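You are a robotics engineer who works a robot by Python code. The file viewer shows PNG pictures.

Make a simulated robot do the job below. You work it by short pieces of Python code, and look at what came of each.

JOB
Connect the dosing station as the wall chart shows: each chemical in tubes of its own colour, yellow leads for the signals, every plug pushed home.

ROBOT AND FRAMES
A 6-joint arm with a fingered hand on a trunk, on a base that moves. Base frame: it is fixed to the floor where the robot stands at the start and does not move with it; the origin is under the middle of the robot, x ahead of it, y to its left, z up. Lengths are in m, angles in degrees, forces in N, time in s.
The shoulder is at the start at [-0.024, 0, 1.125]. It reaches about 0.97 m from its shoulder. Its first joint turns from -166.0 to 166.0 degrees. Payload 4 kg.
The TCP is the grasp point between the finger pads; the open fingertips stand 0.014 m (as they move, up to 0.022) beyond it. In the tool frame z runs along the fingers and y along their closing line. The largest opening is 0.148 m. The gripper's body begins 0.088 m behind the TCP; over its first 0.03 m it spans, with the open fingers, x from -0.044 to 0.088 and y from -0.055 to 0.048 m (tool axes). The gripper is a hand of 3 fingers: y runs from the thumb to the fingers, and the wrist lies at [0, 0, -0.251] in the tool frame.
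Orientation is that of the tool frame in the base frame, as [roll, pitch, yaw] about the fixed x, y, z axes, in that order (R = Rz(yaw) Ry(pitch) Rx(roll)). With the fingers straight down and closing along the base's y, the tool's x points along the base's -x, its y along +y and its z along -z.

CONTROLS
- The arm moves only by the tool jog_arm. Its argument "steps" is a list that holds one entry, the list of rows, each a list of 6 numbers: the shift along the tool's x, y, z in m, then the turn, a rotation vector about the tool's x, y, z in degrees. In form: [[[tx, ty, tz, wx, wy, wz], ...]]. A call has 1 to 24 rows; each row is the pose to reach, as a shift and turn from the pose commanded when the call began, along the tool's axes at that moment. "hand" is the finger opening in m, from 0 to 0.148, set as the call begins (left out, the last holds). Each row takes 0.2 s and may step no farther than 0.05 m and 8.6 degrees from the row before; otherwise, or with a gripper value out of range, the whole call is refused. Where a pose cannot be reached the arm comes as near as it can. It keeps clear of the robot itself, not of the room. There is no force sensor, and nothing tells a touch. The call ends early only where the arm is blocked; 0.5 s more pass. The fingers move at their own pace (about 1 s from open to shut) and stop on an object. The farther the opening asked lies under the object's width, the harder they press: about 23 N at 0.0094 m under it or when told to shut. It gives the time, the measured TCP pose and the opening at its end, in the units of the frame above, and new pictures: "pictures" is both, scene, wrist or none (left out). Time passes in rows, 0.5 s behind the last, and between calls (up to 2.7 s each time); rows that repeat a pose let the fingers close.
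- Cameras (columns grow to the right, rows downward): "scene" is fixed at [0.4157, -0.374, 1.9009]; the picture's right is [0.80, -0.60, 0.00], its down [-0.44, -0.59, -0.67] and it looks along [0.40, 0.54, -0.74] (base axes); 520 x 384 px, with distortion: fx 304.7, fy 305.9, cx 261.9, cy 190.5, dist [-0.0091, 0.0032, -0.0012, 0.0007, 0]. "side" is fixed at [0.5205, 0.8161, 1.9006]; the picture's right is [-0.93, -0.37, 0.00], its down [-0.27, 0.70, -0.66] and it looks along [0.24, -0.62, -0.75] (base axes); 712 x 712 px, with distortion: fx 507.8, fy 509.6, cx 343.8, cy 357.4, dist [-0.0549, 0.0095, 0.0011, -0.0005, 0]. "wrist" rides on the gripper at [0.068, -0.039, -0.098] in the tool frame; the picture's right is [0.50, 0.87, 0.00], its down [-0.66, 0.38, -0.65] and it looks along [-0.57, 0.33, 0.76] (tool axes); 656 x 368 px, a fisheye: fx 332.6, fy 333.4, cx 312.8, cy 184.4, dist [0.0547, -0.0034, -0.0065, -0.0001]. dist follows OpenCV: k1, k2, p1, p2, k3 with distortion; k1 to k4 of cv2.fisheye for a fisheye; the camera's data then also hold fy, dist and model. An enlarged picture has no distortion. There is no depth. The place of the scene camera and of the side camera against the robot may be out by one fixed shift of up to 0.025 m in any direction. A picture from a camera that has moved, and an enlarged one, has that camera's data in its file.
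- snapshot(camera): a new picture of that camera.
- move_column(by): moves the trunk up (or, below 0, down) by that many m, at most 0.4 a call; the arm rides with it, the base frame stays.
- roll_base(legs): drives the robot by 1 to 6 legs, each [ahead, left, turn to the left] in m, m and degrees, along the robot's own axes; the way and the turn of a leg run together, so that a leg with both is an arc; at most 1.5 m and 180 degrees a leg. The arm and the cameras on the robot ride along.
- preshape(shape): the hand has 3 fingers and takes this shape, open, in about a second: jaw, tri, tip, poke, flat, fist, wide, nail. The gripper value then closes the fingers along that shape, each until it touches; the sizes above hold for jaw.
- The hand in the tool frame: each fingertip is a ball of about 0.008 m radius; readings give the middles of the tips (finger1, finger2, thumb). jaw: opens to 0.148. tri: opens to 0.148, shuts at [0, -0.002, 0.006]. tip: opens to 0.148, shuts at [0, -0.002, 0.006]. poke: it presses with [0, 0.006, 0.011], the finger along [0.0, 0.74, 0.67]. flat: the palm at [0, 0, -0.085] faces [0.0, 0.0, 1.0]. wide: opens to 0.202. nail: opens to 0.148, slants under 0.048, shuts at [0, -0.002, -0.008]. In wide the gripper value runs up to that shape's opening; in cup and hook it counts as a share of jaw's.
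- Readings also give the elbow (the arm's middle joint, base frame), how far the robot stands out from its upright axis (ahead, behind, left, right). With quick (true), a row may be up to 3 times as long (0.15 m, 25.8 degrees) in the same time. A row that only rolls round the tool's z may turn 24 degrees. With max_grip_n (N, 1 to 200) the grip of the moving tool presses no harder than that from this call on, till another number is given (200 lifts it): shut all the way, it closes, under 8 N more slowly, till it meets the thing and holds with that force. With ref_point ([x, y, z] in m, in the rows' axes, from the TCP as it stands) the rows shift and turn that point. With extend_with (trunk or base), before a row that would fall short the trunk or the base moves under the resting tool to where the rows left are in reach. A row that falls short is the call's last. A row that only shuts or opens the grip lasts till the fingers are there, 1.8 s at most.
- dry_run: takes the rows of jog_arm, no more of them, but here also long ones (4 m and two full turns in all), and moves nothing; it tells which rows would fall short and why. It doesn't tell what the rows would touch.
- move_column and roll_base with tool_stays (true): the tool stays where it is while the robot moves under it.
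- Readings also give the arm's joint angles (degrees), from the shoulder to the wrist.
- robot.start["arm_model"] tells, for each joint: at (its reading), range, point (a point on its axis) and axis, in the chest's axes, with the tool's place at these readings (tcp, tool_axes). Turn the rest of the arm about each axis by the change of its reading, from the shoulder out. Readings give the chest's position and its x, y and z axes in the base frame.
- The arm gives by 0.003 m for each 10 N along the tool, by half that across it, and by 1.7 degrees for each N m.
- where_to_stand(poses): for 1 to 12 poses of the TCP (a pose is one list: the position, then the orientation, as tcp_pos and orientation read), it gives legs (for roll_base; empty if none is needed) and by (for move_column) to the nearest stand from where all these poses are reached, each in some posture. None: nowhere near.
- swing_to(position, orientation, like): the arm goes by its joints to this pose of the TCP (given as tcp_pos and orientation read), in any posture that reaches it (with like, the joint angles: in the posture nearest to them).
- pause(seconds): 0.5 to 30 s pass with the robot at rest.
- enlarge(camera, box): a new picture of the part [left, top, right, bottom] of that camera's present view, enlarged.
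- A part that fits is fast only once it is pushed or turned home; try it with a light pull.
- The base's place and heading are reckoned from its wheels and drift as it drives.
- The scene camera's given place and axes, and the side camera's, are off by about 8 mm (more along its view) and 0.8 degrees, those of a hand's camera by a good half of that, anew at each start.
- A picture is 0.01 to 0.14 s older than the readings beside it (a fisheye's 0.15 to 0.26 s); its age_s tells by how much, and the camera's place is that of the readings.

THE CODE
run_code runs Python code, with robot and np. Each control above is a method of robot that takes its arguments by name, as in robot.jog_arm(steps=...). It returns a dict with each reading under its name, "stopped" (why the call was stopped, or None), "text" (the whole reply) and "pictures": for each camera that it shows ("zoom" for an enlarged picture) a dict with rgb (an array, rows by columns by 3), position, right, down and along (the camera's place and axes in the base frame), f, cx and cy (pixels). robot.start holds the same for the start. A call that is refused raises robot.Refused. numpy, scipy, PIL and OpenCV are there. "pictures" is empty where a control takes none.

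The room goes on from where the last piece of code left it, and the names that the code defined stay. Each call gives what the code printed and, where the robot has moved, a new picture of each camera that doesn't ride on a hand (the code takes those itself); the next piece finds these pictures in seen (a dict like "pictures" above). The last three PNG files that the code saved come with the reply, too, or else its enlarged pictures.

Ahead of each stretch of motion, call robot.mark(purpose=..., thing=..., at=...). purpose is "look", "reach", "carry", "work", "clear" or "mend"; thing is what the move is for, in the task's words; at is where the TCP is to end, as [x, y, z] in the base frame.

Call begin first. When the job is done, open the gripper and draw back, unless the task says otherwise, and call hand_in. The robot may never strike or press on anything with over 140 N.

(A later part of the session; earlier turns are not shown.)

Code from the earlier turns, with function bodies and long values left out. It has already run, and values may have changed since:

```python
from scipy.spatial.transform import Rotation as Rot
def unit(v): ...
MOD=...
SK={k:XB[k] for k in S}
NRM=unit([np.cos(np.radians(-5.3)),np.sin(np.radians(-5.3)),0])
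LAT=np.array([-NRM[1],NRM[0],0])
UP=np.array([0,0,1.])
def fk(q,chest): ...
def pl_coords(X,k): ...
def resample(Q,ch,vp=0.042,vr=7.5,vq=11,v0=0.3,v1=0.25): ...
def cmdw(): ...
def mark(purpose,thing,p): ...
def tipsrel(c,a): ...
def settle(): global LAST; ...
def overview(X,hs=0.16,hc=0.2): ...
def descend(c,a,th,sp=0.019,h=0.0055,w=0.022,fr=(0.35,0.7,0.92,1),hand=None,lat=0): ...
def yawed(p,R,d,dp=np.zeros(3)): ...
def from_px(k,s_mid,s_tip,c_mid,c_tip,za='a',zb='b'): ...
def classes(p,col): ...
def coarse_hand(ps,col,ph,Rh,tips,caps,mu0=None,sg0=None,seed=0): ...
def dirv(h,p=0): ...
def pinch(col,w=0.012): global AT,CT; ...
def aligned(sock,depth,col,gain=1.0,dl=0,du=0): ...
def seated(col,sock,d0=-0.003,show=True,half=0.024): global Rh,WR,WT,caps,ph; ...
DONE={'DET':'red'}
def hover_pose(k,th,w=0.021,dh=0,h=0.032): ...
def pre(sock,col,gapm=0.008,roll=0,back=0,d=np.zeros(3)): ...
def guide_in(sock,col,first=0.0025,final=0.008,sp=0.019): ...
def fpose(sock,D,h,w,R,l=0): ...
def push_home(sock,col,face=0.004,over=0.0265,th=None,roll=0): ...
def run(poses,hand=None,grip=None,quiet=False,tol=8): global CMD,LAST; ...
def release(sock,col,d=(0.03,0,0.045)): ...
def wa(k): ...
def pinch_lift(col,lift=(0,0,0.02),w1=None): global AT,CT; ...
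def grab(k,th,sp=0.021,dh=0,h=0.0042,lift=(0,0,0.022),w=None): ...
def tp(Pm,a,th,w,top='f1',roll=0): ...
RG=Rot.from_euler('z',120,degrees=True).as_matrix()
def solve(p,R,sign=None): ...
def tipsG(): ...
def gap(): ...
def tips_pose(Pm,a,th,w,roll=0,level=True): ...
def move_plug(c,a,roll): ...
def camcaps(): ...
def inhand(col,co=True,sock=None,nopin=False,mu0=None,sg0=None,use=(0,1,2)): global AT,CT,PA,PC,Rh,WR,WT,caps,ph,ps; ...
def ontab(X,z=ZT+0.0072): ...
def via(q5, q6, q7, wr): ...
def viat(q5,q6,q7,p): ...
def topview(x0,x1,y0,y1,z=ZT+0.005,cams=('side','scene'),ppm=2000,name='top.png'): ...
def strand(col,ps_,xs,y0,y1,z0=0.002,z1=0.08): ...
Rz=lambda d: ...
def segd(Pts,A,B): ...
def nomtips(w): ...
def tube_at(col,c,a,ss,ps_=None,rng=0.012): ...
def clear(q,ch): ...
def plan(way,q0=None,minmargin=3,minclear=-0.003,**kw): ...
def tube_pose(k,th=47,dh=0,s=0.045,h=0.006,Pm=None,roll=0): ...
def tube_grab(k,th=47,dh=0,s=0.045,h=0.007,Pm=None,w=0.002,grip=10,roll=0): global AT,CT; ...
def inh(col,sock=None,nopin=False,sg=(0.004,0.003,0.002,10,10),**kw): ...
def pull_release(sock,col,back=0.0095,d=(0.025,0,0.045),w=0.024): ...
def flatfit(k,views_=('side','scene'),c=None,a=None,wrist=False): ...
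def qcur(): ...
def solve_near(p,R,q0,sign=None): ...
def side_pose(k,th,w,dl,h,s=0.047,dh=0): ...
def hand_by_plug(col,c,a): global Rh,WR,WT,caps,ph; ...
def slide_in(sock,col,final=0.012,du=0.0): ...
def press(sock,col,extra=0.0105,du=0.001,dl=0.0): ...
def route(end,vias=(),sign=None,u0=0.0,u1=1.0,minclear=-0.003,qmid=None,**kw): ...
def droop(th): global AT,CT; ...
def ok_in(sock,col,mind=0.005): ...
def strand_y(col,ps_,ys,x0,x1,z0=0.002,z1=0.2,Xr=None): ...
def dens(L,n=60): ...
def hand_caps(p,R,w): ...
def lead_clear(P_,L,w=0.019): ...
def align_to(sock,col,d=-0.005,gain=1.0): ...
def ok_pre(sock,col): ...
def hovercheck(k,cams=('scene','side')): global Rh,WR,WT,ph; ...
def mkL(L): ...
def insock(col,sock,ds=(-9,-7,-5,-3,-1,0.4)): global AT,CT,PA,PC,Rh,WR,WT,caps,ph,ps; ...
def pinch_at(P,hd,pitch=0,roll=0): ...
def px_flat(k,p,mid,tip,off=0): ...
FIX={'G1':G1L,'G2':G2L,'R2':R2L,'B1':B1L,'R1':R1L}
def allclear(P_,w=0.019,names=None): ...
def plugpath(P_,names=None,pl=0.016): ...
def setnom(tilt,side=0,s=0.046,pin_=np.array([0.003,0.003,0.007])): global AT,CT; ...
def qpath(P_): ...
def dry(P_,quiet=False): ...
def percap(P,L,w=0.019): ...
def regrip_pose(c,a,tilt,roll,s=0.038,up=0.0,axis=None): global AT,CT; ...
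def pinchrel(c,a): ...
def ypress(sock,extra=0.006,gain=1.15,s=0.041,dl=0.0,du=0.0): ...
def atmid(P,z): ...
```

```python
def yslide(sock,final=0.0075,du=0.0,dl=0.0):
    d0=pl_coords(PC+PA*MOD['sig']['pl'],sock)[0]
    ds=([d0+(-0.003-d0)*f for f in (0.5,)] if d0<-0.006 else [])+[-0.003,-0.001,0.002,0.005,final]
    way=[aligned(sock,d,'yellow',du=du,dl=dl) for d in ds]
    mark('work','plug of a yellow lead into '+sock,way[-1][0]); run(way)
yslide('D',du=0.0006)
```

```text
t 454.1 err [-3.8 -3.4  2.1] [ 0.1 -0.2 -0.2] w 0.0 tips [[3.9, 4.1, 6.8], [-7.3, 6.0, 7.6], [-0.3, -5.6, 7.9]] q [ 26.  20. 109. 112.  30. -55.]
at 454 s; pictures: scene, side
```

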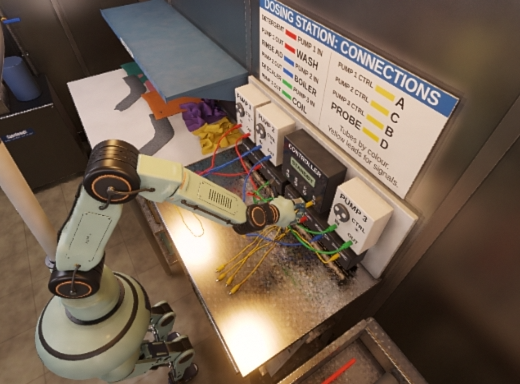

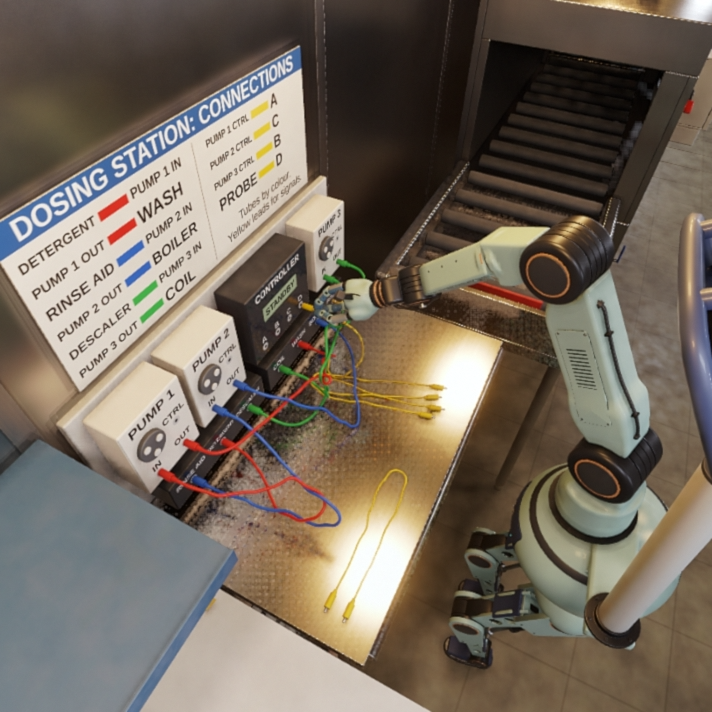

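```python
insock('yellow','D',ds=(-9,-7,-5,-3.5,-2,0.4)); tipsrel(PC,PA)
```

```text
D face [-6.13  0.36  0.72] yaw 0.7 pitch 0.6 [(85, 0.54), (113, 0.87)] pinch behind face 45.5 gap 13.6 hand-cmd [-3.  -3.4  2.1]
f1 over table 189.8 along -41.6 lat -1.0 up 9.5 dist 9.6
f2 over table 180.7 along -45.5 lat -6.5 up 0.4 dist 6.5
th over table 183.6 along -45.4 lat 6.7 up 3.3 dist 7.5
at 454 s; pictures: fit.png
```

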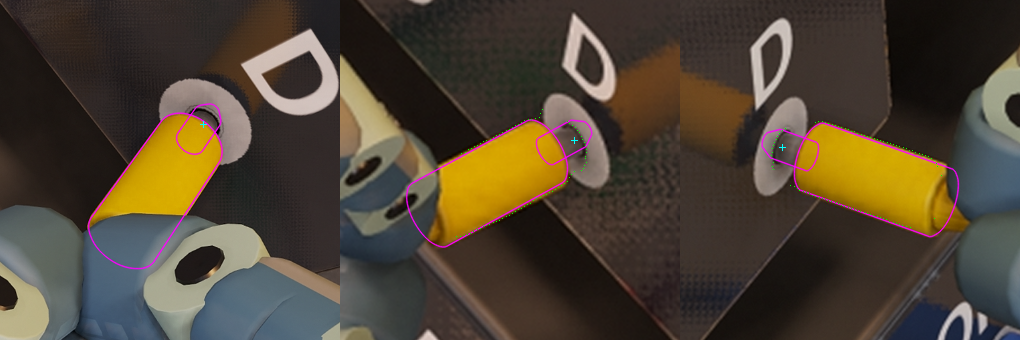

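```python
def ypress(sock,extra=0.006,gain=1.15,s=0.041,dl=0.0,du=0.0):
    p,R=cmdw(); d=PC-SK[sock]; rear=d-PA*s
    lat=-(rear@LAT)*gain+dl; up=-(rear@UP)*gain+du; go=-(d@NRM)+extra
    print('shift',np.round([go*1e3,lat*1e3,up*1e3],1)); off=LAT*lat+UP*up
    rows=[(p+off*0.7+NRM*go*0.12,R),(p+off+NRM*go*0.37,R),(p+off+NRM*go*0.65,R),(p+off+NRM*go*0.88,R),(p+off+NRM*go,R)]
    mark('work','plug of a yellow lead into '+sock,rows[-1][0]); return run(rows,tol=14)
r=ypress('D',extra=0.007,gain=1.0,s=0.045); print(gap())
```

```text
shift [13.1  0.2 -0.2]
t 455.6 err [-6.3 -2.6  3.4] [ 0.  -0.1 -0.5] w 0.0 tips [[2.9, 1.9, 6.8], [-7.4, 1.1, 6.9], [-0.3, -5.6, 7.9]] q [ 25.  21. 107. 111.  29. -53.]
9.813256340277675
at 456 s; pictures: scene, side
```

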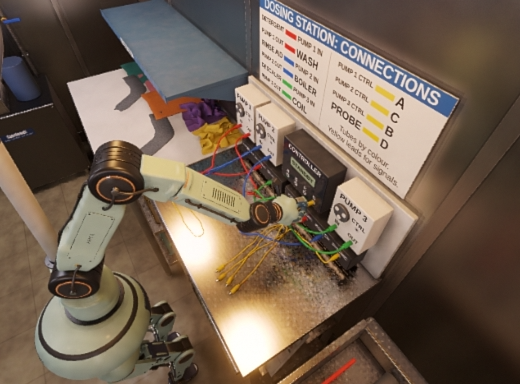

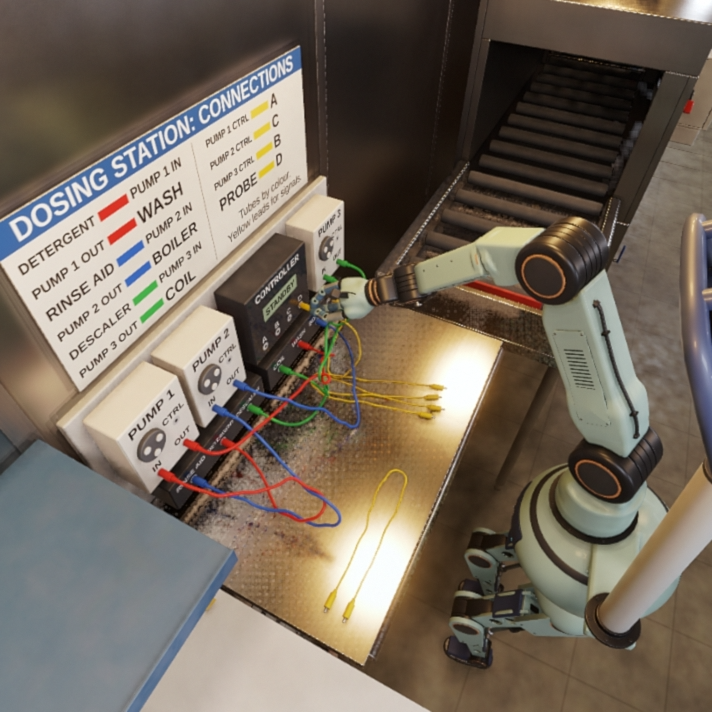

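```python
insock('yellow','D',ds=(-6,-4.5,-3,-1.5,0.4)); tipsrel(PC,PA)
```

```text
D face [ 0.42  0.25 -0.01] yaw -2.2 pitch 2.2 [(80, 0.69), (96, 0.74)] pinch behind face 42.0 gap 9.8 hand-cmd [-5.1 -3.4  1.8]
f1 over table 188.0 along -38.0 lat -1.1 up 9.4 dist 9.4
f2 over table 179.3 along -43.0 lat -4.1 up 0.9 dist 4.2
th over table 183.0 along -41.1 lat 4.8 up 4.5 dist 6.6
at 456 s; pictures: fit.png
```

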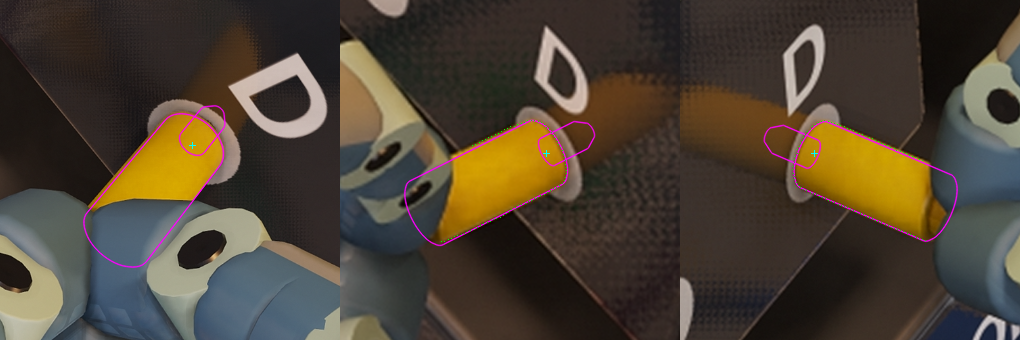

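```python
def release(sock,d=(0.025,0,0.05),w=0.018,back=0.005):
    pc,Rc=cmdw(); u=-(Rc@RG)[:,1]; u=unit(u-NRM*(u@NRM)); v=-NRM*d[0]+LAT*d[1]+UP*d[2]; mark('clear','plug of a yellow lead in '+sock,pc+v)
    run([(pc+x,Rc) for x in (-NRM*back*0.6,-NRM*back+u*0.002,u*0.016-NRM*(back+0.005),(v*0.75+u*0.035-NRM*0.02)/2,v)],hand=w)
release('D',d=(0.035,0,0.065))
```

```text
t 457.1 err [-1.1 -1.6  1.9] [ 0.1 -0.3 -0.4] w 0.0192 tips [[14.0, 7.9, 6.0], [-15.2, 8.4, 5.3], [0.4, -17.4, 6.0]] q [ 27.  12. 109.  98.  29. -39.]
at 457 s; pictures: scene, side
```

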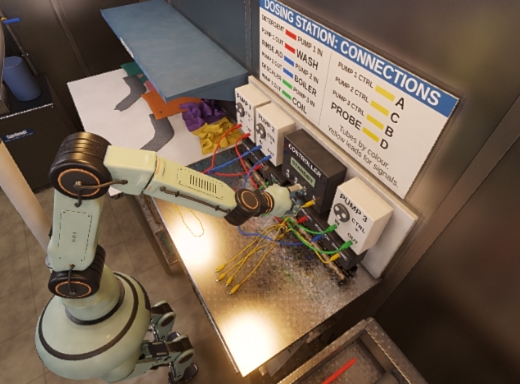

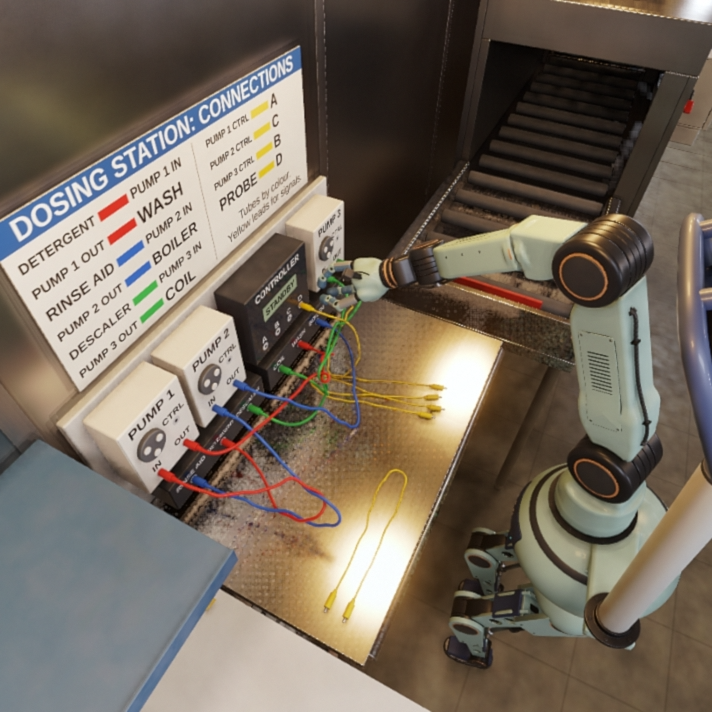

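```python
seated('yellow','D',0)
overview(np.array([0.76,0.05,0.95]),hs=0.2,hc=0.22)
```

```text
D face [0.39 0.17 0.08] yaw -2.0 pitch 1.2 [(115, 0.55), (129, 0.59)]
at 457 s; pictures: seat.png, v.png
```

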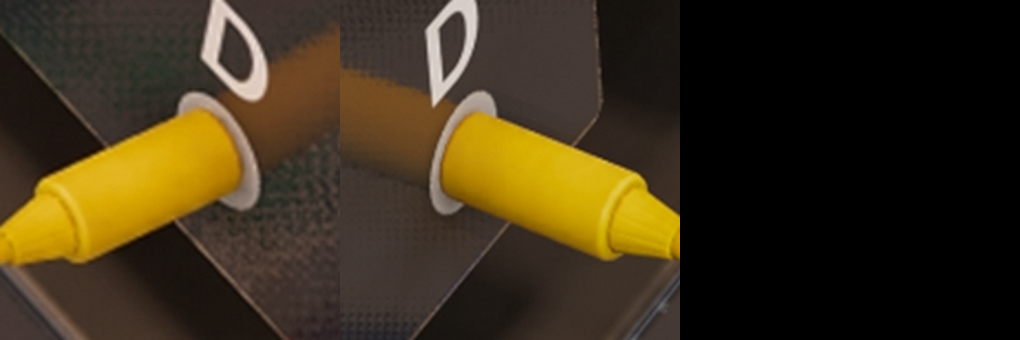

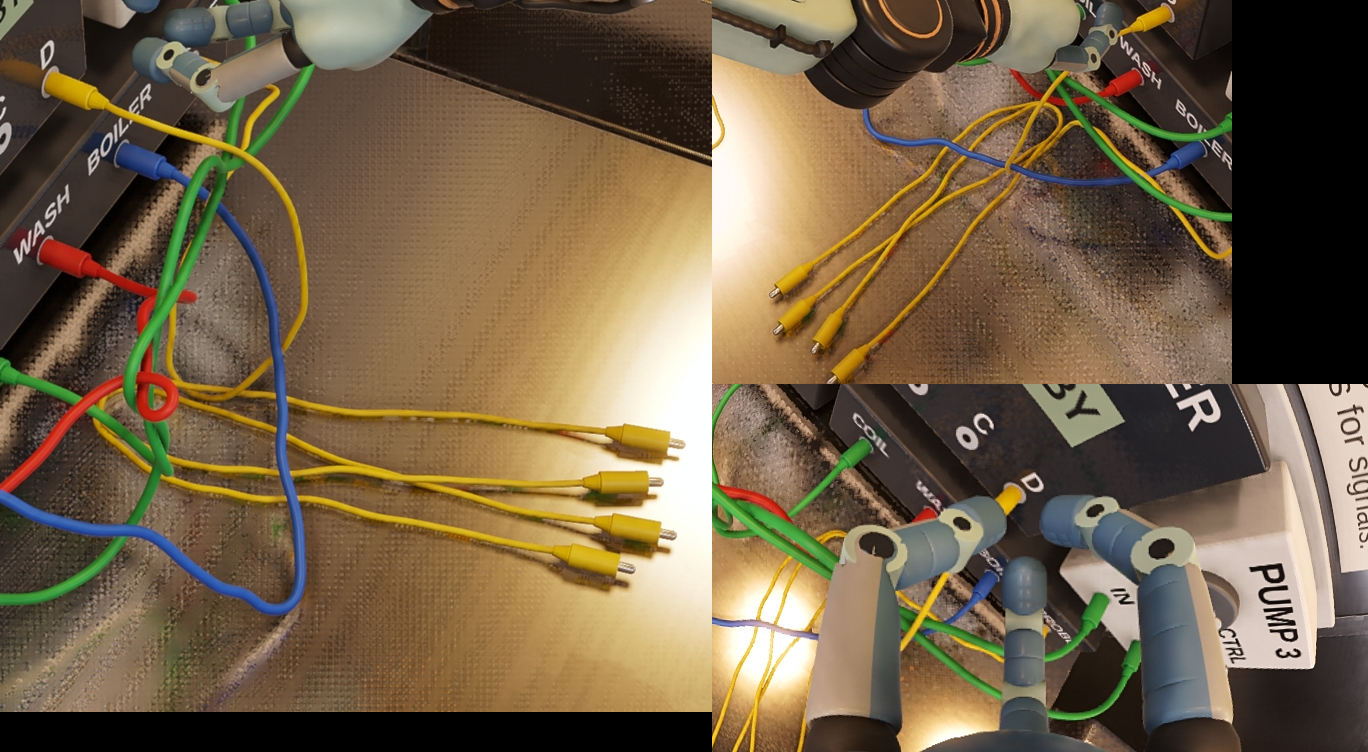

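```python
DONE['D']='Y2b'
for k in ['Y3b','Y4a','Y4b','Y3a']: flatfit(k,('side','scene'))
FIX['Y2D']=dens(np.array([(0.914,0.033,1.0726),(0.86,0.04,1.085),(0.815,0.04,1.09),(0.785,0.04,1.03),(0.79,0.05,0.96),(0.83,0.055,0.90)]))
setnom(47)
for dh in (-15,0,10,20):
    g=tube_pose('Y3a',45,dh,s=0.044,h=0.007)
    print(dh,g[0].round(3),[np.degrees(solve(g[0],g[1],sg)).round(0) for sg in (1,-1)]); allclear([g],0.017,['G1','G2','B2','Y2D'])
setnom(54)
for roll in (-15,0,15):
    e1=pre('P3CTRL','yellow',gapm=-0.009,roll=roll); print(roll,[np.degrees(solve(e1[0],e1[1],sg)).round(0) for sg in (1,-1)]); allclear([e1],0.0,['G1','G2'])
```

```text
Y3b [0.5904 0.0352 0.8989] heading -157.2 pitch -0.1 [(169, 0.78), (141, 0.53)]
Y4a [0.5747 0.0668 0.8988] heading -171.2 pitch 0.0 [(171, 0.64), (134, 0.46)]
Y4b [0.5909 0.0968 0.8988] heading -175.1 pitch 0.1 [(150, 0.85), (138, 0.87)]
Y3a [0.5862 0.0032 0.8989] heading -171.2 pitch 0.1 [(170, 0.75), (134, 0.56)]
-15 [0.63  0.01  0.907] [array([  22.,   48.,   80.,   -9.,   89., -133.]), array([ 22.,  48.,  80., 171., -89.,  47.])]
G1: -6/10
G2: -31/10
B2: 55/9
Y2D: -4/10
0 [0.63  0.01  0.907] [array([  18.,   45.,   85.,  -17.,   84., -140.]), array([ 18.,  45.,  85., 163., -84.,  40.])]
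G1: -15/10
G2: -34/10
B2: 46/9
Y2D: -46/10
10 [0.63  0.01  0.907] [array([  16.,   43.,   89.,  -22.,   80., -143.]), array([ 16.,  43.,  89., 158., -80.,  37.])]
G1: -15/10
G2: -20/10
B2: 45/9
Y2D: -24/10
20 [0.63  0.01  0.907] [array([  13.,   41.,   94.,  -28.,   75., -146.]), array([ 13.,  41.,  94., 152., -75.,  34.])]
G1: -9/10
G2: -4/10
B2: 46/9
Y2D: -1/10
-15 [array([ 37.,  23.,  91.,  75.,  21., -41.]), array([  37.,   23.,   91., -105.,  -21.,  139.])]
G1: 69/8
G2: 50/6
0 [array([ 41.,  26.,  85.,  70.,  34., -25.]), array([  41.,   26.,   85., -110.,  -34.,  156.])]
G1: 74/6
G2: 53/3
15 [array([ 44.,  30.,  80.,  70.,  46., -14.]), array([  44.,   30.,   80., -110.,  -46.,  166.])]
G1: 77/6
G2: 51/3
at 457 s; pictures: 2782_zoom.png, 2783_zoom.png, 2784_zoom.png
```

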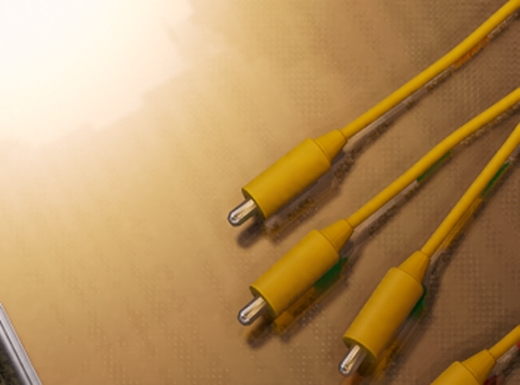

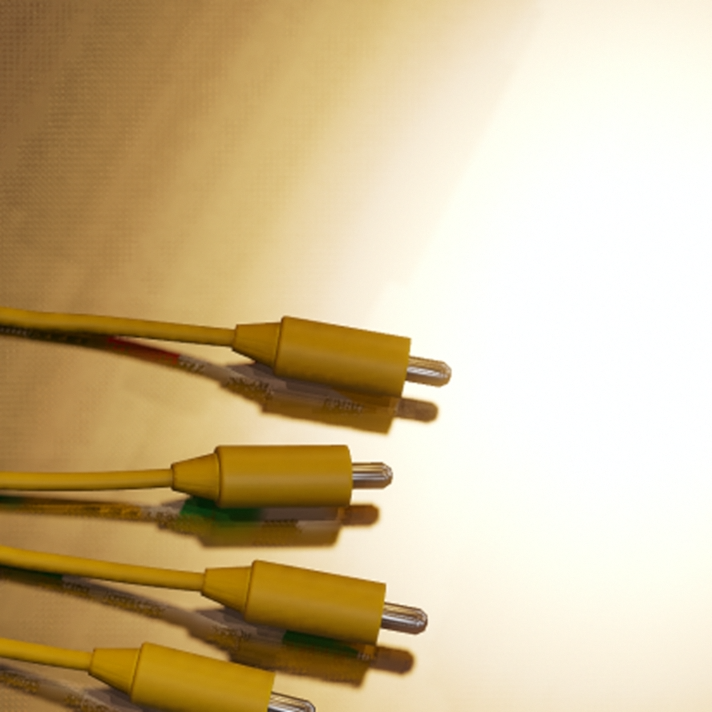

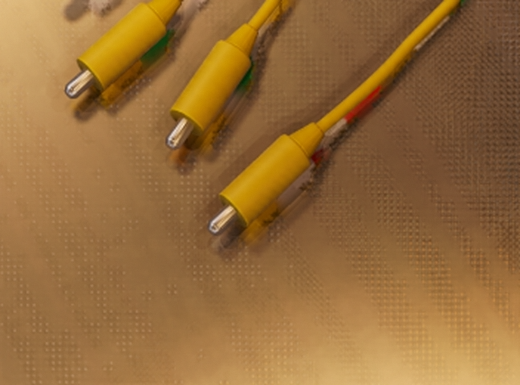

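```python
def resample2(Q,ch,vp=0.042,vr=7.5,vq=11,v0=0.3,v1=0.25,bias=0.0):
    F=[fk(q,ch)[:2] for q in Q]; ds=[0]
    for i in range(1,len(Q)):
        ds.append(max(np.linalg.norm(F[i][0]-F[i-1][0])/vp,np.degrees(np.linalg.norm(Rot.from_matrix(F[i-1][1].T@F[i][1]).as_rotvec()))/vr,np.degrees(np.abs(Q[i]-Q[i-1]).max())/vq,1e-9))
    s=np.cumsum(ds); L=s[-1]; v=np.minimum(1,np.minimum(np.sqrt(v0**2+0.7*s),np.sqrt(v1**2+0.5*(L-s)))); T=np.cumsum(np.array(ds)/v)
    k=np.where(np.sign(Q[1:,4])!=np.sign(Q[:-1,4]))[0]
    if len(k):
        k=k[0]; t0=T[k]+(T[k+1]-T[k])*abs(Q[k,4])/abs(Q[k+1,4]-Q[k,4]); ta,tb=t0-0.5+bias,t0+0.5+bias
        tt=np.r_[np.linspace(0,ta,max(1,int(np.ceil(ta)))+1)[1:] if ta>0.05 else [],np.linspace(tb,T[-1],max(1,int(np.ceil(T[-1]-tb)))+1)]
    else: tt=np.linspace(0,T[-1],max(1,int(np.ceil(T[-1])))+1)[1:]
    return np.array([[np.interp(t,T,Q[:,j]) for j in range(6)] for t in tt])
_resample=resample
def dry_all(P_):
    """dry run of all rows (long lists: the tail is thinned)"""
    idx=list(range(len(P_)))
    if len(idx)>24: idx=idx[:23]+[idx[-1]]
    return dry([P_[i] for i in idx],True)[1]
def route2(end,vias,sign,**kw):
    global resample
    for bias in (0,0.15,-0.15,0.3,-0.3):
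        resample=lambda Q,ch,**k: resample2(Q,ch,bias=bias,**k)
        try: P=route(end,vias,sign=sign,**kw)
        finally: resample=_resample
        t=dry_all(P); print(bias,t[:110])
        if t.startswith('every'): return P
    raise Exception('no clean crossing')
setnom(47)
hov=tube_pose('Y3a',45,12,s=0.044,h=0.04)
P_=route2(hov,[np.array([0.77,0.005,1.16]),np.array([0.675,-0.035,1.11]),np.array([0.617,-0.015,1.0])],-1,u0=0.03,u1=0.9,vp=0.04,vr=7.8)
allclear(P_,0.018,['G1','G2','R2','Y2D'])
```

```text
rows 25 min clear 0.053 table0 at 24 margin 7 min|q6| 3 end q [ 15.  40.  90. 157. -82.  35.]
(0.856 0.034 1.151 h-8 p10 r12) (0.783 0.010 1.160 h-35 p5 r20) (0.726 -0.016 1.148 h-63 p-4 r26) (0.681 -0.035 1.115 h-93 p-14 r24) (0.644 -0.031 1.072 h-124 p-17 r15) (0.617 -0.017 1.007 h-154 p-9 r5) (0.630 0.010 0.940 h-159 p-2 r-0) (0.630 0.010 0.940 h-159 p-2 r-0)
0 every row is in reach
G1: 53/4 61/3 69/3 79/6 86/6 93/6 101/6 108/6 115/6 122/6 128/7 132/7 136/8 136/8 137/8 138/8 140/8 141/9 130/9 115/9 94/10 65/10 36/10 17/10 6/10
G2: 27/7 31/7 37/6 44/6 53/6 62/6 73/6 83/7 91/7 98/7 104/6 109/6 112/7 114/8 114/8 113/8 114/8 116/8 105/9 87/10 62/10 32/10 1/10 -17/10 -25/10
R2: 112/7 121/7 130/7 138/7 147/7 156/7 165/7 173/8 179/8 184/8 190/8 195/8 199/8 203/8 204/9 198/9 191/9 182/9 171/9 157/10 138/10 114/10 87/10 67/10 56/10
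Y2D: 39/3 43/3 47/3 51/6 56/6 63/6 71/6 78/6 86/6 92/7 98/7 104/7 105/8 107/8 109/8 110/8 112/8 112/9 101/9 86/9 65/10 36/10 9/10 -4/10 -9/10
at 457 s; pictures: scene, side
```

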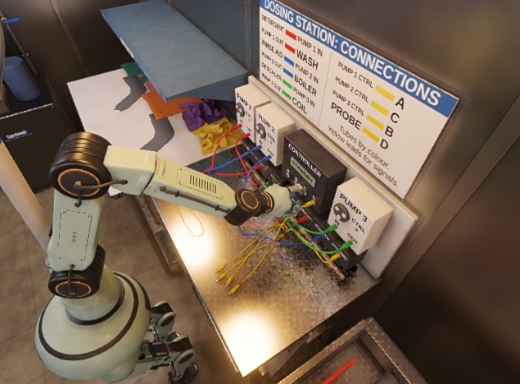

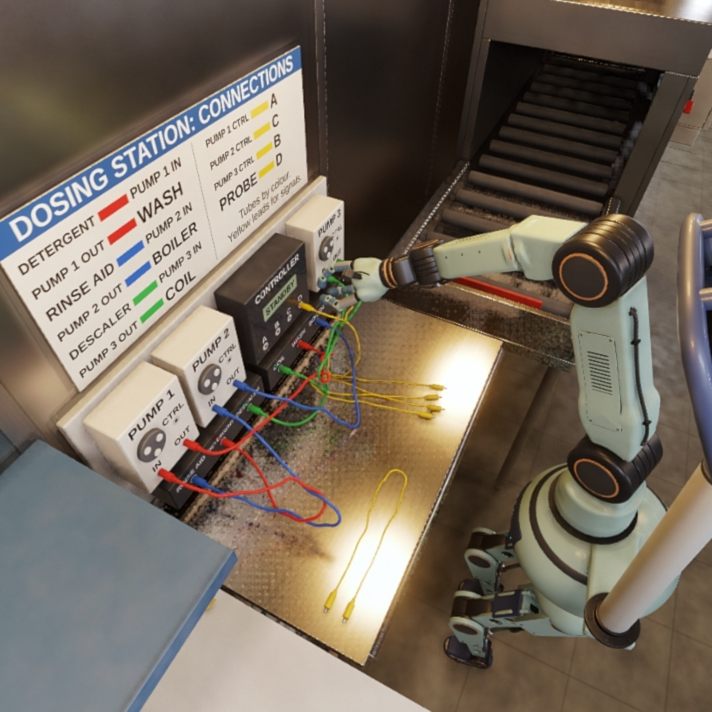

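```python
P_=route2(hov,[np.array([0.77,0.005,1.16]),np.array([0.675,-0.035,1.11]),np.array([0.617,-0.015,1.0])],-1,u0=0.03,u1=0.9,vp=0.042,vr=8.3)
mark('reach','yellow lead plug',tube_pose('Y3a',45,12,s=0.044,h=0.007)[0])
r=run(P_,hand=0.018)
```

```text
rows 24 min clear 0.053 table0 at 23 margin 7 min|q6| 3 end q [ 15.  40.  90. 157. -82.  35.]
(0.856 0.034 1.151 h-8 p10 r12) (0.784 0.010 1.160 h-35 p5 r20) (0.724 -0.017 1.146 h-64 p-4 r26) (0.677 -0.035 1.112 h-96 p-14 r23) (0.638 -0.029 1.063 h-129 p-17 r13) (0.617 -0.012 0.989 h-159 p-6 r3) (0.630 0.010 0.940 h-159 p-2 r-0)
0 every row is in reach
t 462.3 err [-2.6 -0.1 -0.1] [ 0.  -0.1 -0.1] w 0.0192 tips [[14.0, 7.9, 6.0], [-15.2, 8.4, 5.3], [0.4, -17.4, 6.0]] q [ 15.  39.  91. 157. -82.  35.]
at 462 s; pictures: scene, side
```

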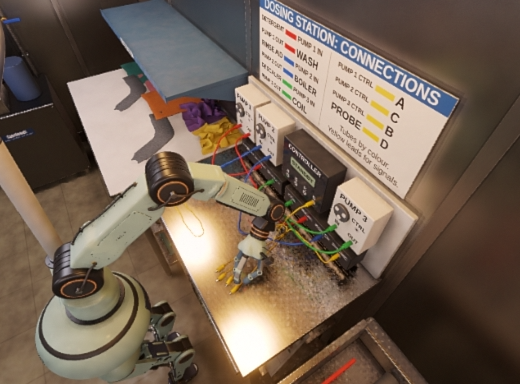

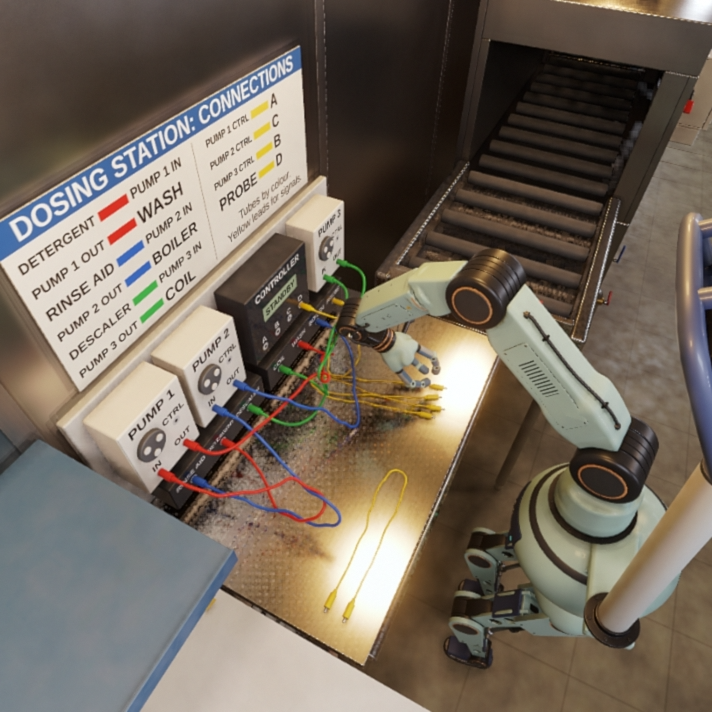

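```python
hovercheck('Y3a')
```

```text
socks 0 true-cmd [-2.6 -0.1 -0.1]
f1 over table 54.8 along -26.4 lat 3.0 up 48.5 dist 48.6
f2 over table 37.6 along -41.2 lat -15.4 up 31.4 dist 35.0
th over table 37.5 along -46.5 lat 14.2 up 31.3 dist 34.4
at 462 s; pictures: fit.png
```

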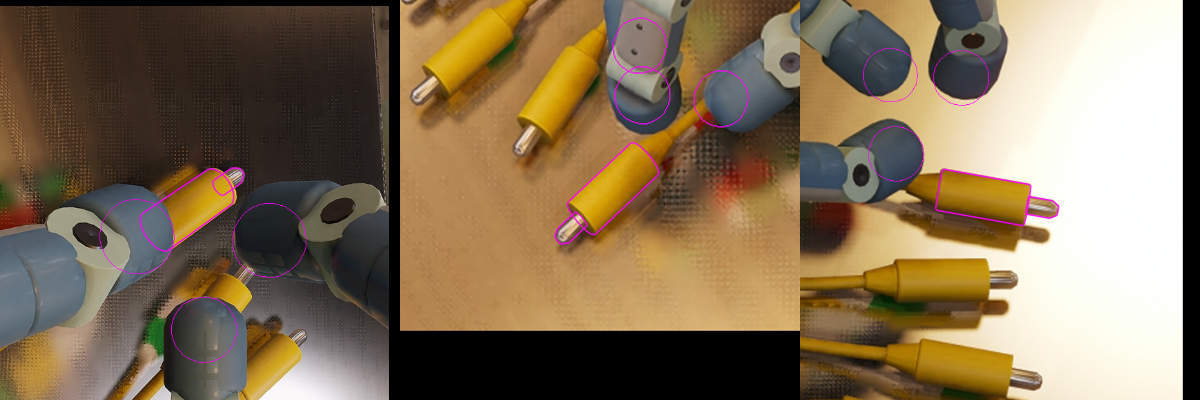

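```python
def ygrab(k,dh,dest,s=0.0435,h=0.0062,th=45,lift=(0,0)):
    tube_grab(k,th,dh,s=s,h=h,w=0.0); print('gap',round(gap(),1))
    p,R=cmdw(); mark('carry','yellow lead plug to '+dest,SK[dest]-NRM*0.07)
    run([(p+np.array([lift[0]*z,lift[1]*z,z]),R) for z in (0.004,0.011,0.022)]); print('gap',round(gap(),1))
ygrab('Y3a',12,'P3CTRL',lift=(-0.4,-0.1))
```

```text
t 463.5 err [ 1.3 -0.1  3.3] [-0.3 -0.2 -0.1] w 0.0187 tips [[14.0, 7.9, 6.0], [-13.7, 8.5, 5.1], [-0.2, -14.8, 3.4]] q [ 15.  43.  90. 156. -79.  36.]
t 464.6 err [ 0.5 -0.1  2.3] [-0.1 -0.3 -0. ] w 0.0001 tips [[7.1, 4.0, 9.4], [-8.2, 5.1, 9.1], [0.1, -7.2, 6.5]] q [ 15.  43.  90. 157. -79.  36.]
gap 15.1
t 465.8 err [-1.4 -1.   0.6] [-0.  -0.4 -0. ] w 0.0001 tips [[6.2, 3.5, 8.7], [-5.6, 5.2, 7.8], [-0.2, -5.6, 6.8]] q [ 16.  40.  92. 156. -80.  35.]
gap 12.1
at 466 s; pictures: scene, side
```

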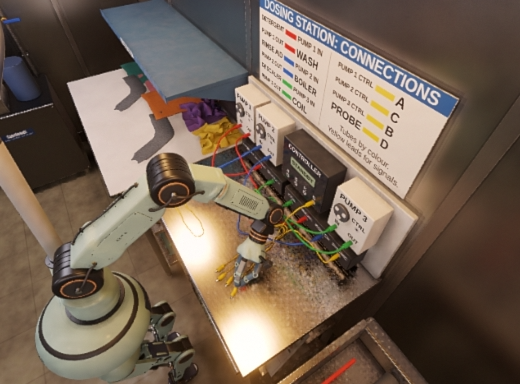

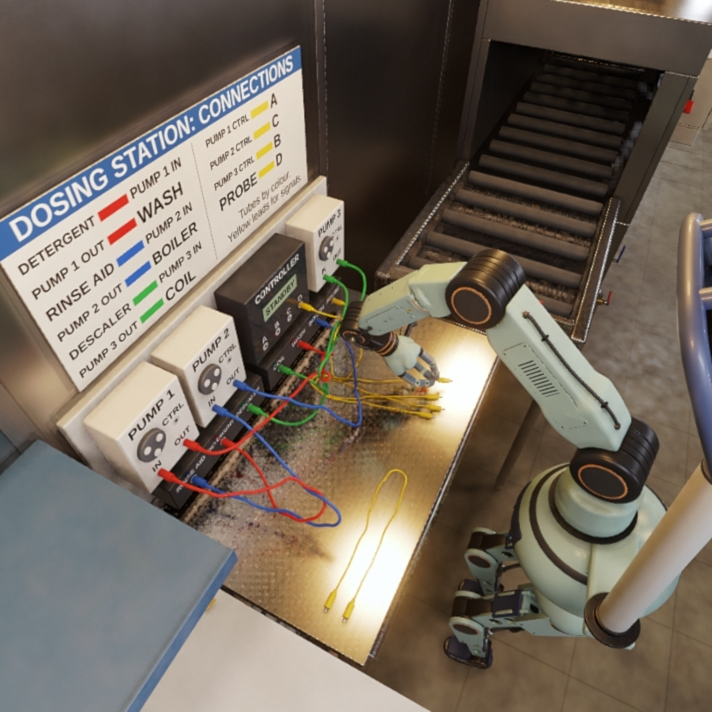

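```python
inh('yellow',use=(1,2))
```

```text
t 465.8 w 0.0001 gap 12.1 tilt 54.9 side -3.6 | (along,left,up) R,L,top [[-46.0, -7.7, 2.0], [-46.4, 4.4, 2.0], [-39.4, -0.8, 9.2]] [(131, 0.78), (130, 0.98)] socks 0 [ 0.578  -0.0132  0.9122] heading -155.6 pitch -10.2
at 466 s; pictures: fit.png
```

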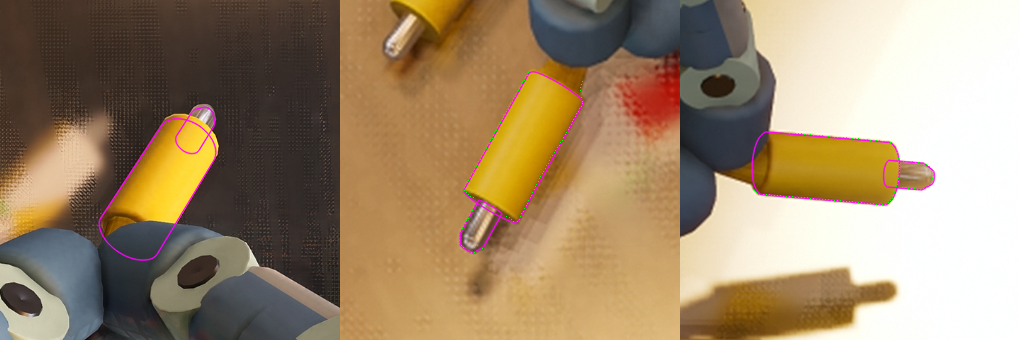

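```python
droop(50); ph=cmdw()[0]+np.array([-0.001,-0.002,0.002])
end=pre('P3CTRL','yellow',gapm=0.012,roll=0)
p0=cmdw()[0]
vias=[p0+np.array([-0.002,-0.02,0.045]),np.array([0.655,-0.085,1.045]),np.array([0.725,-0.13,1.115]),np.array([0.80,-0.145,1.147])]
P_=route2(end,vias,1,u0=0.02,u1=0.88,vp=0.028,vr=6.8)
allclear(P_,0.0,['G1','G2','Y2D']); plugpath(P_,pl=0.009)
```

```text
rows 27 min clear 0.058 table0 at 0 margin 9 min|q6| 3 end q [ 41.  23.  87.  60.  32. -14.]
(0.622 0.002 0.945 h-154 p-6 r1) (0.627 -0.036 1.000 h-128 p-12 r9) (0.649 -0.077 1.036 h-101 p-12 r16) (0.677 -0.105 1.073 h-74 p-7 r19) (0.717 -0.127 1.110 h-48 p-2 r15) (0.769 -0.141 1.139 h-23 p-1 r7) (0.846 -0.147 1.149 h-6 p-1 r0) (0.863 -0.148 1.149 h-5 p-0 r0)
0 every row is in reach
G1: 24/10 50/10 73/10 93/10 110/10 123/9 135/9 144/9 142/8 141/8 141/8 141/8 140/8 140/8 140/8 139/8 139/8 137/7 133/7 128/6 121/6 115/6 107/6 97/6 90/6 86/6 83/6
G2: -7/10 19/10 44/10 66/10 86/10 102/10 114/9 111/8 109/8 108/8 107/8 107/8 107/8 108/8 108/8 104/7 100/6 95/6 90/6 85/6 79/6 73/6 66/6 60/6 57/6 57/6 56/6
Y2D: 6/10 33/10 54/9 69/9 81/9 91/9 100/9 109/9 113/8 115/8 119/8 121/8 124/8 127/8 129/8 131/8 132/8 134/8 135/8 137/8 138/8 140/8 140/8 138/8 137/8 137/8 137/8
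plug-to-tubes 180Y2D 180Y2D 181Y2D 181Y2D 180Y2D 180Y2D 179Y2D 180Y2D 176G2 169G2 162G2 155G2 147G2 138G2 125G2 113G2 102G2 92G2 84G2 77G2 72G2 69G2 67G2 66G2 67G2 67G2 68G2
at 466 s; pictures: scene, side
```

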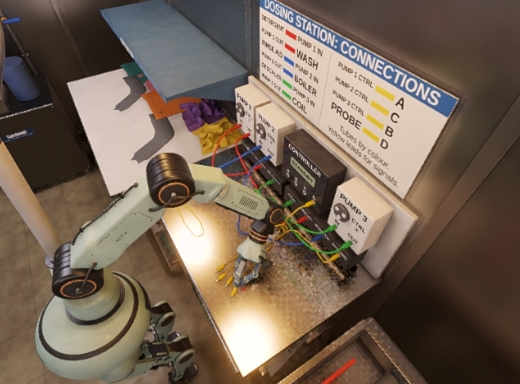

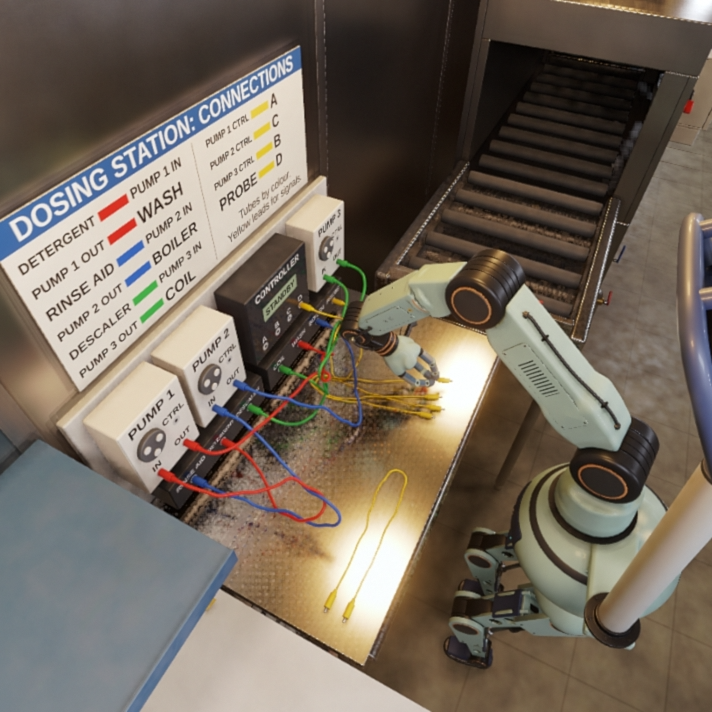

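```python
mark('carry','yellow lead plug to PUMP 3 CTRL',end[0])
r=run(P_[:14]); print(gap())
if gap()>11.0: r=run(P_[14:]); print(gap())
```

```text
t 469.0 err [-1.9  0.8  1.2] [ 0.1 -0.  -0.1] w 0.0001 tips [[6.2, 3.5, 8.7], [-5.6, 5.2, 7.8], [-0.2, -5.6, 6.8]] q [ 31.   4. 125. 100. -14.   6.]
12.116104984688768
t 472.1 err [-2.6 -2.   1.7] [ 0.  -0.3 -0. ] w 0.0001 tips [[6.2, 3.5, 8.7], [-5.6, 3.6, 7.6], [-0.2, -5.6, 6.8]] q [ 41.  22.  88.  61.  32. -15.]
10.697663296253065
at 472 s; pictures: scene, side
```

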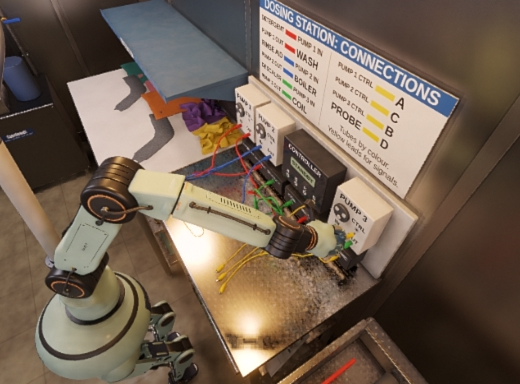

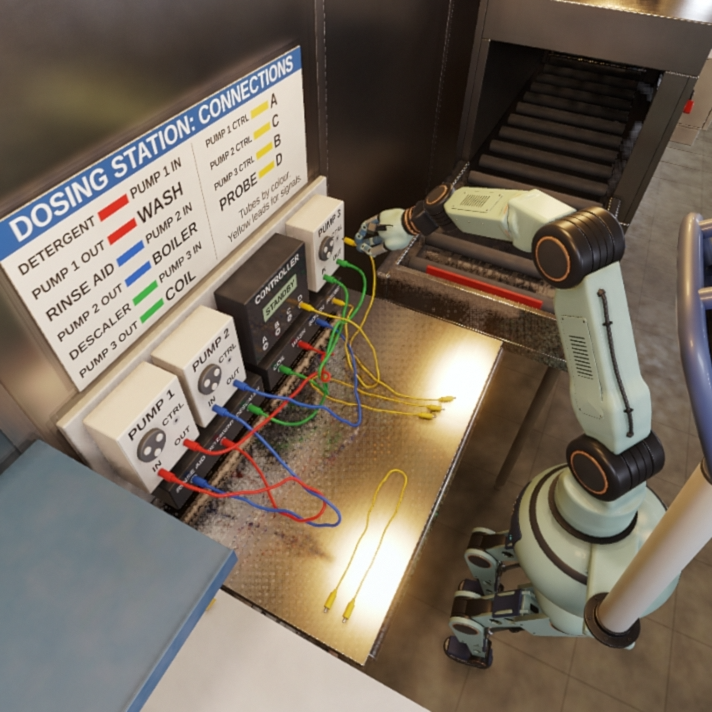

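```python
inh('yellow',sock='P3CTRL')
overview(np.array([0.78,-0.03,1.0]),hs=0.22,hc=0.26)
```

```text
t 472.1 w 0.0001 gap 10.7 tilt 48.7 side 3.6 | (along,left,up) R,L,top [[-48.2, -7.7, 4.9], [-49.5, 3.0, 5.5], [-41.1, -1.2, 11.9]] [(107, 0.6), (108, 0.96), (135, 0.62)] socks 1 [ 0.9132 -0.1591  1.142 ] heading -12.5 pitch 1.7
  tip (depth,left,up) [-10.13  -6.1   -0.54] face [-19.13  -4.96  -0.81] yaw -7.2 pitch 1.7 hand-cmd [-1.3 -2.3  3.2]
at 472 s; pictures: fit.png, v.png
```

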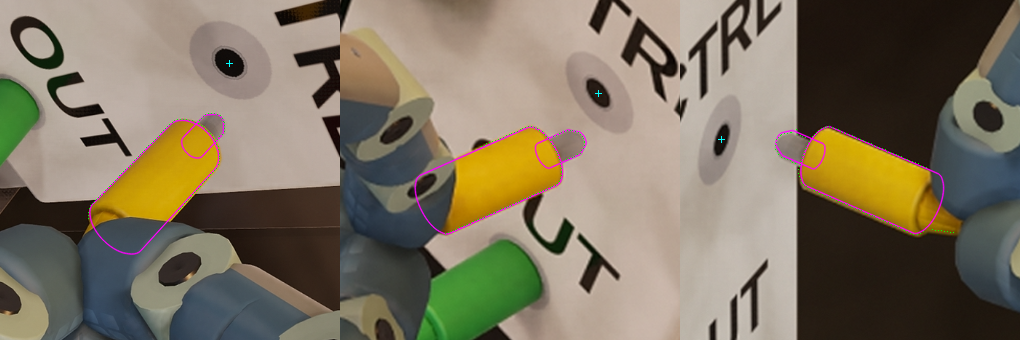

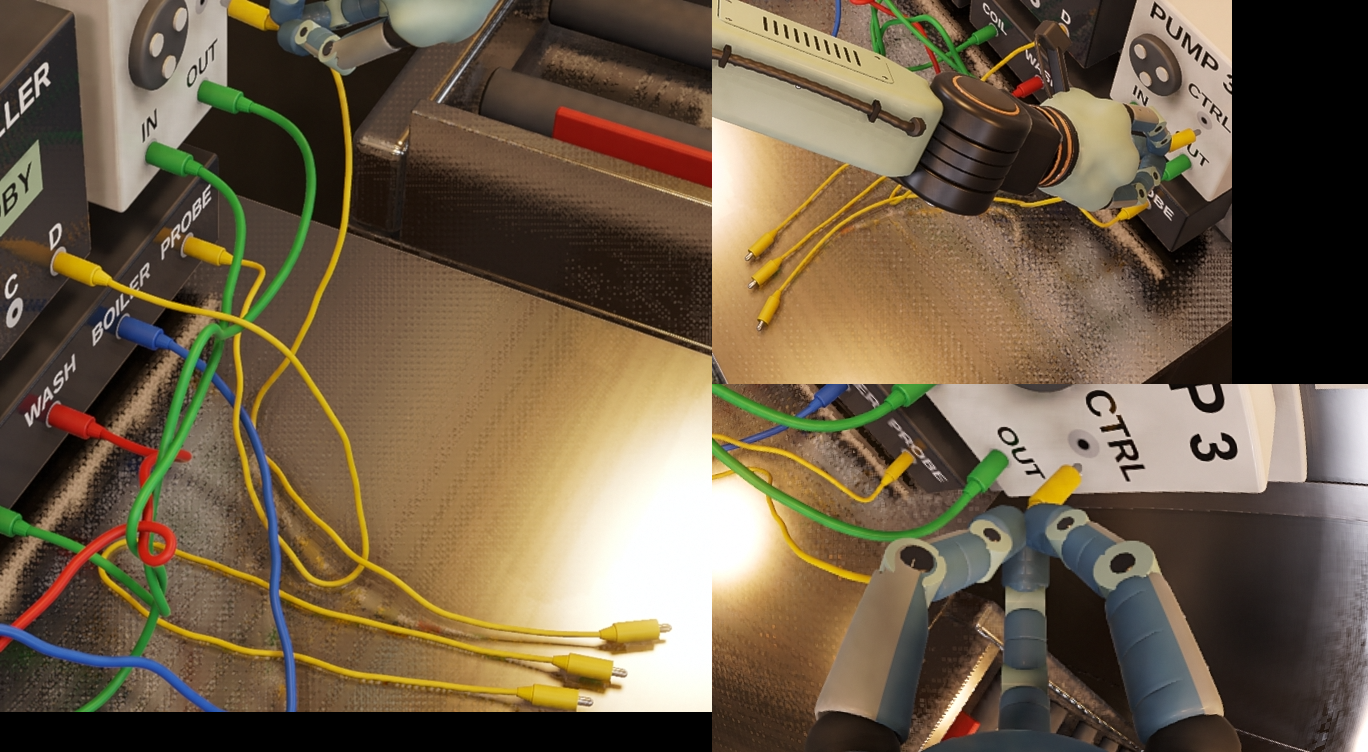

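```python
align_to('P3CTRL','yellow',d=-0.0025,gain=0.8); print(gap())
```

```text
[ 42.  26.  82.  57.  39. -14.] (np.float64(0.05418944751232452), 'panel2')
t 473.3 err [-2.5 -1.1  2.3] [ 0.2 -0.3 -0.1] w 0.0001 tips [[6.2, 3.5, 8.7], [-5.6, 3.6, 7.6], [-0.2, -5.6, 6.8]] q [ 42.  25.  82.  58.  39. -15.]
10.697663296253065
at 473 s; pictures: scene, side
```

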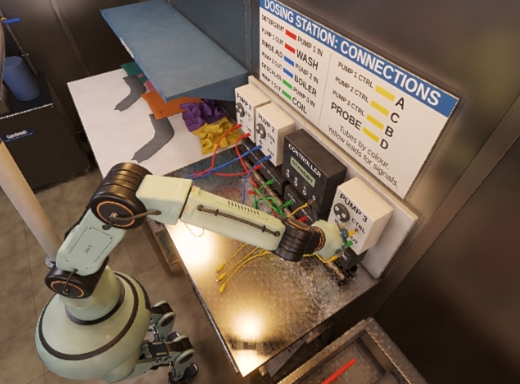

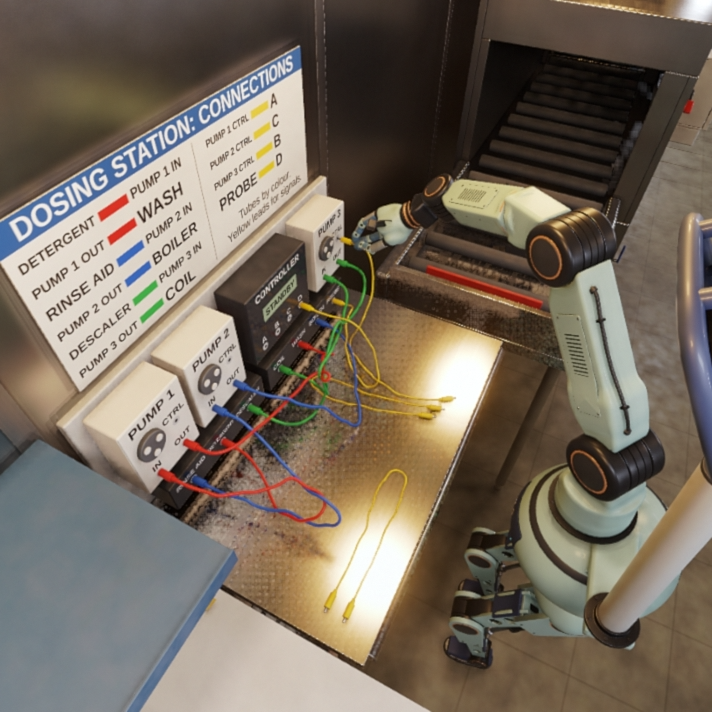

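```python
inh('yellow',sock='P3CTRL',sg=(.002,.002,.002,5,5))
```

```text
t 473.3 w 0.0001 gap 10.7 tilt 48.2 side 3.5 | (along,left,up) R,L,top [[-49.7, -6.0, 4.4], [-50.9, 4.6, 5.0], [-42.5, 0.4, 11.2]] [(13, 0.31), (105, 0.92), (141, 0.79)] socks 0 [ 0.9215 -0.1554  1.1428] heading -6.8 pitch 0.8
  tip (depth,left,up) [-2.21 -0.72  0.16] face [-11.28  -0.49   0.04] yaw -1.5 pitch 0.8 hand-cmd [-2.4 -1.3  2.3]
at 473 s; pictures: fit.png
```

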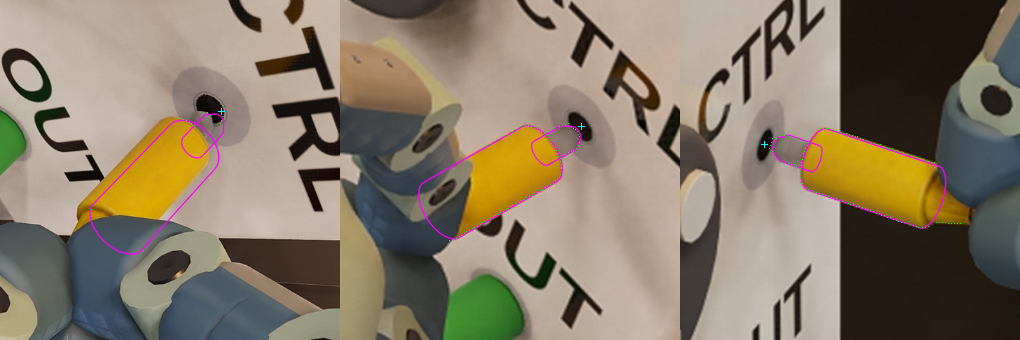

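```python
way=[aligned('P3CTRL',d,'yellow',gain=0.5) for d in (-0.0015,0.0008,0.003,0.0038)]
mark('work','plug of a yellow lead into PUMP 3 CTRL',way[-1][0]); run(way); print(gap())
```

```text
t 474.6 err [-3.8 -1.9  2.2] [-0.2 -0.4 -0.1] w 0.0001 tips [[5.6, 3.2, 8.0], [-5.6, 3.6, 7.6], [-0.2, -5.6, 6.8]] q [ 42.  26.  80.  56.  40. -14.]
10.697663296253065
at 475 s; pictures: scene, side
```

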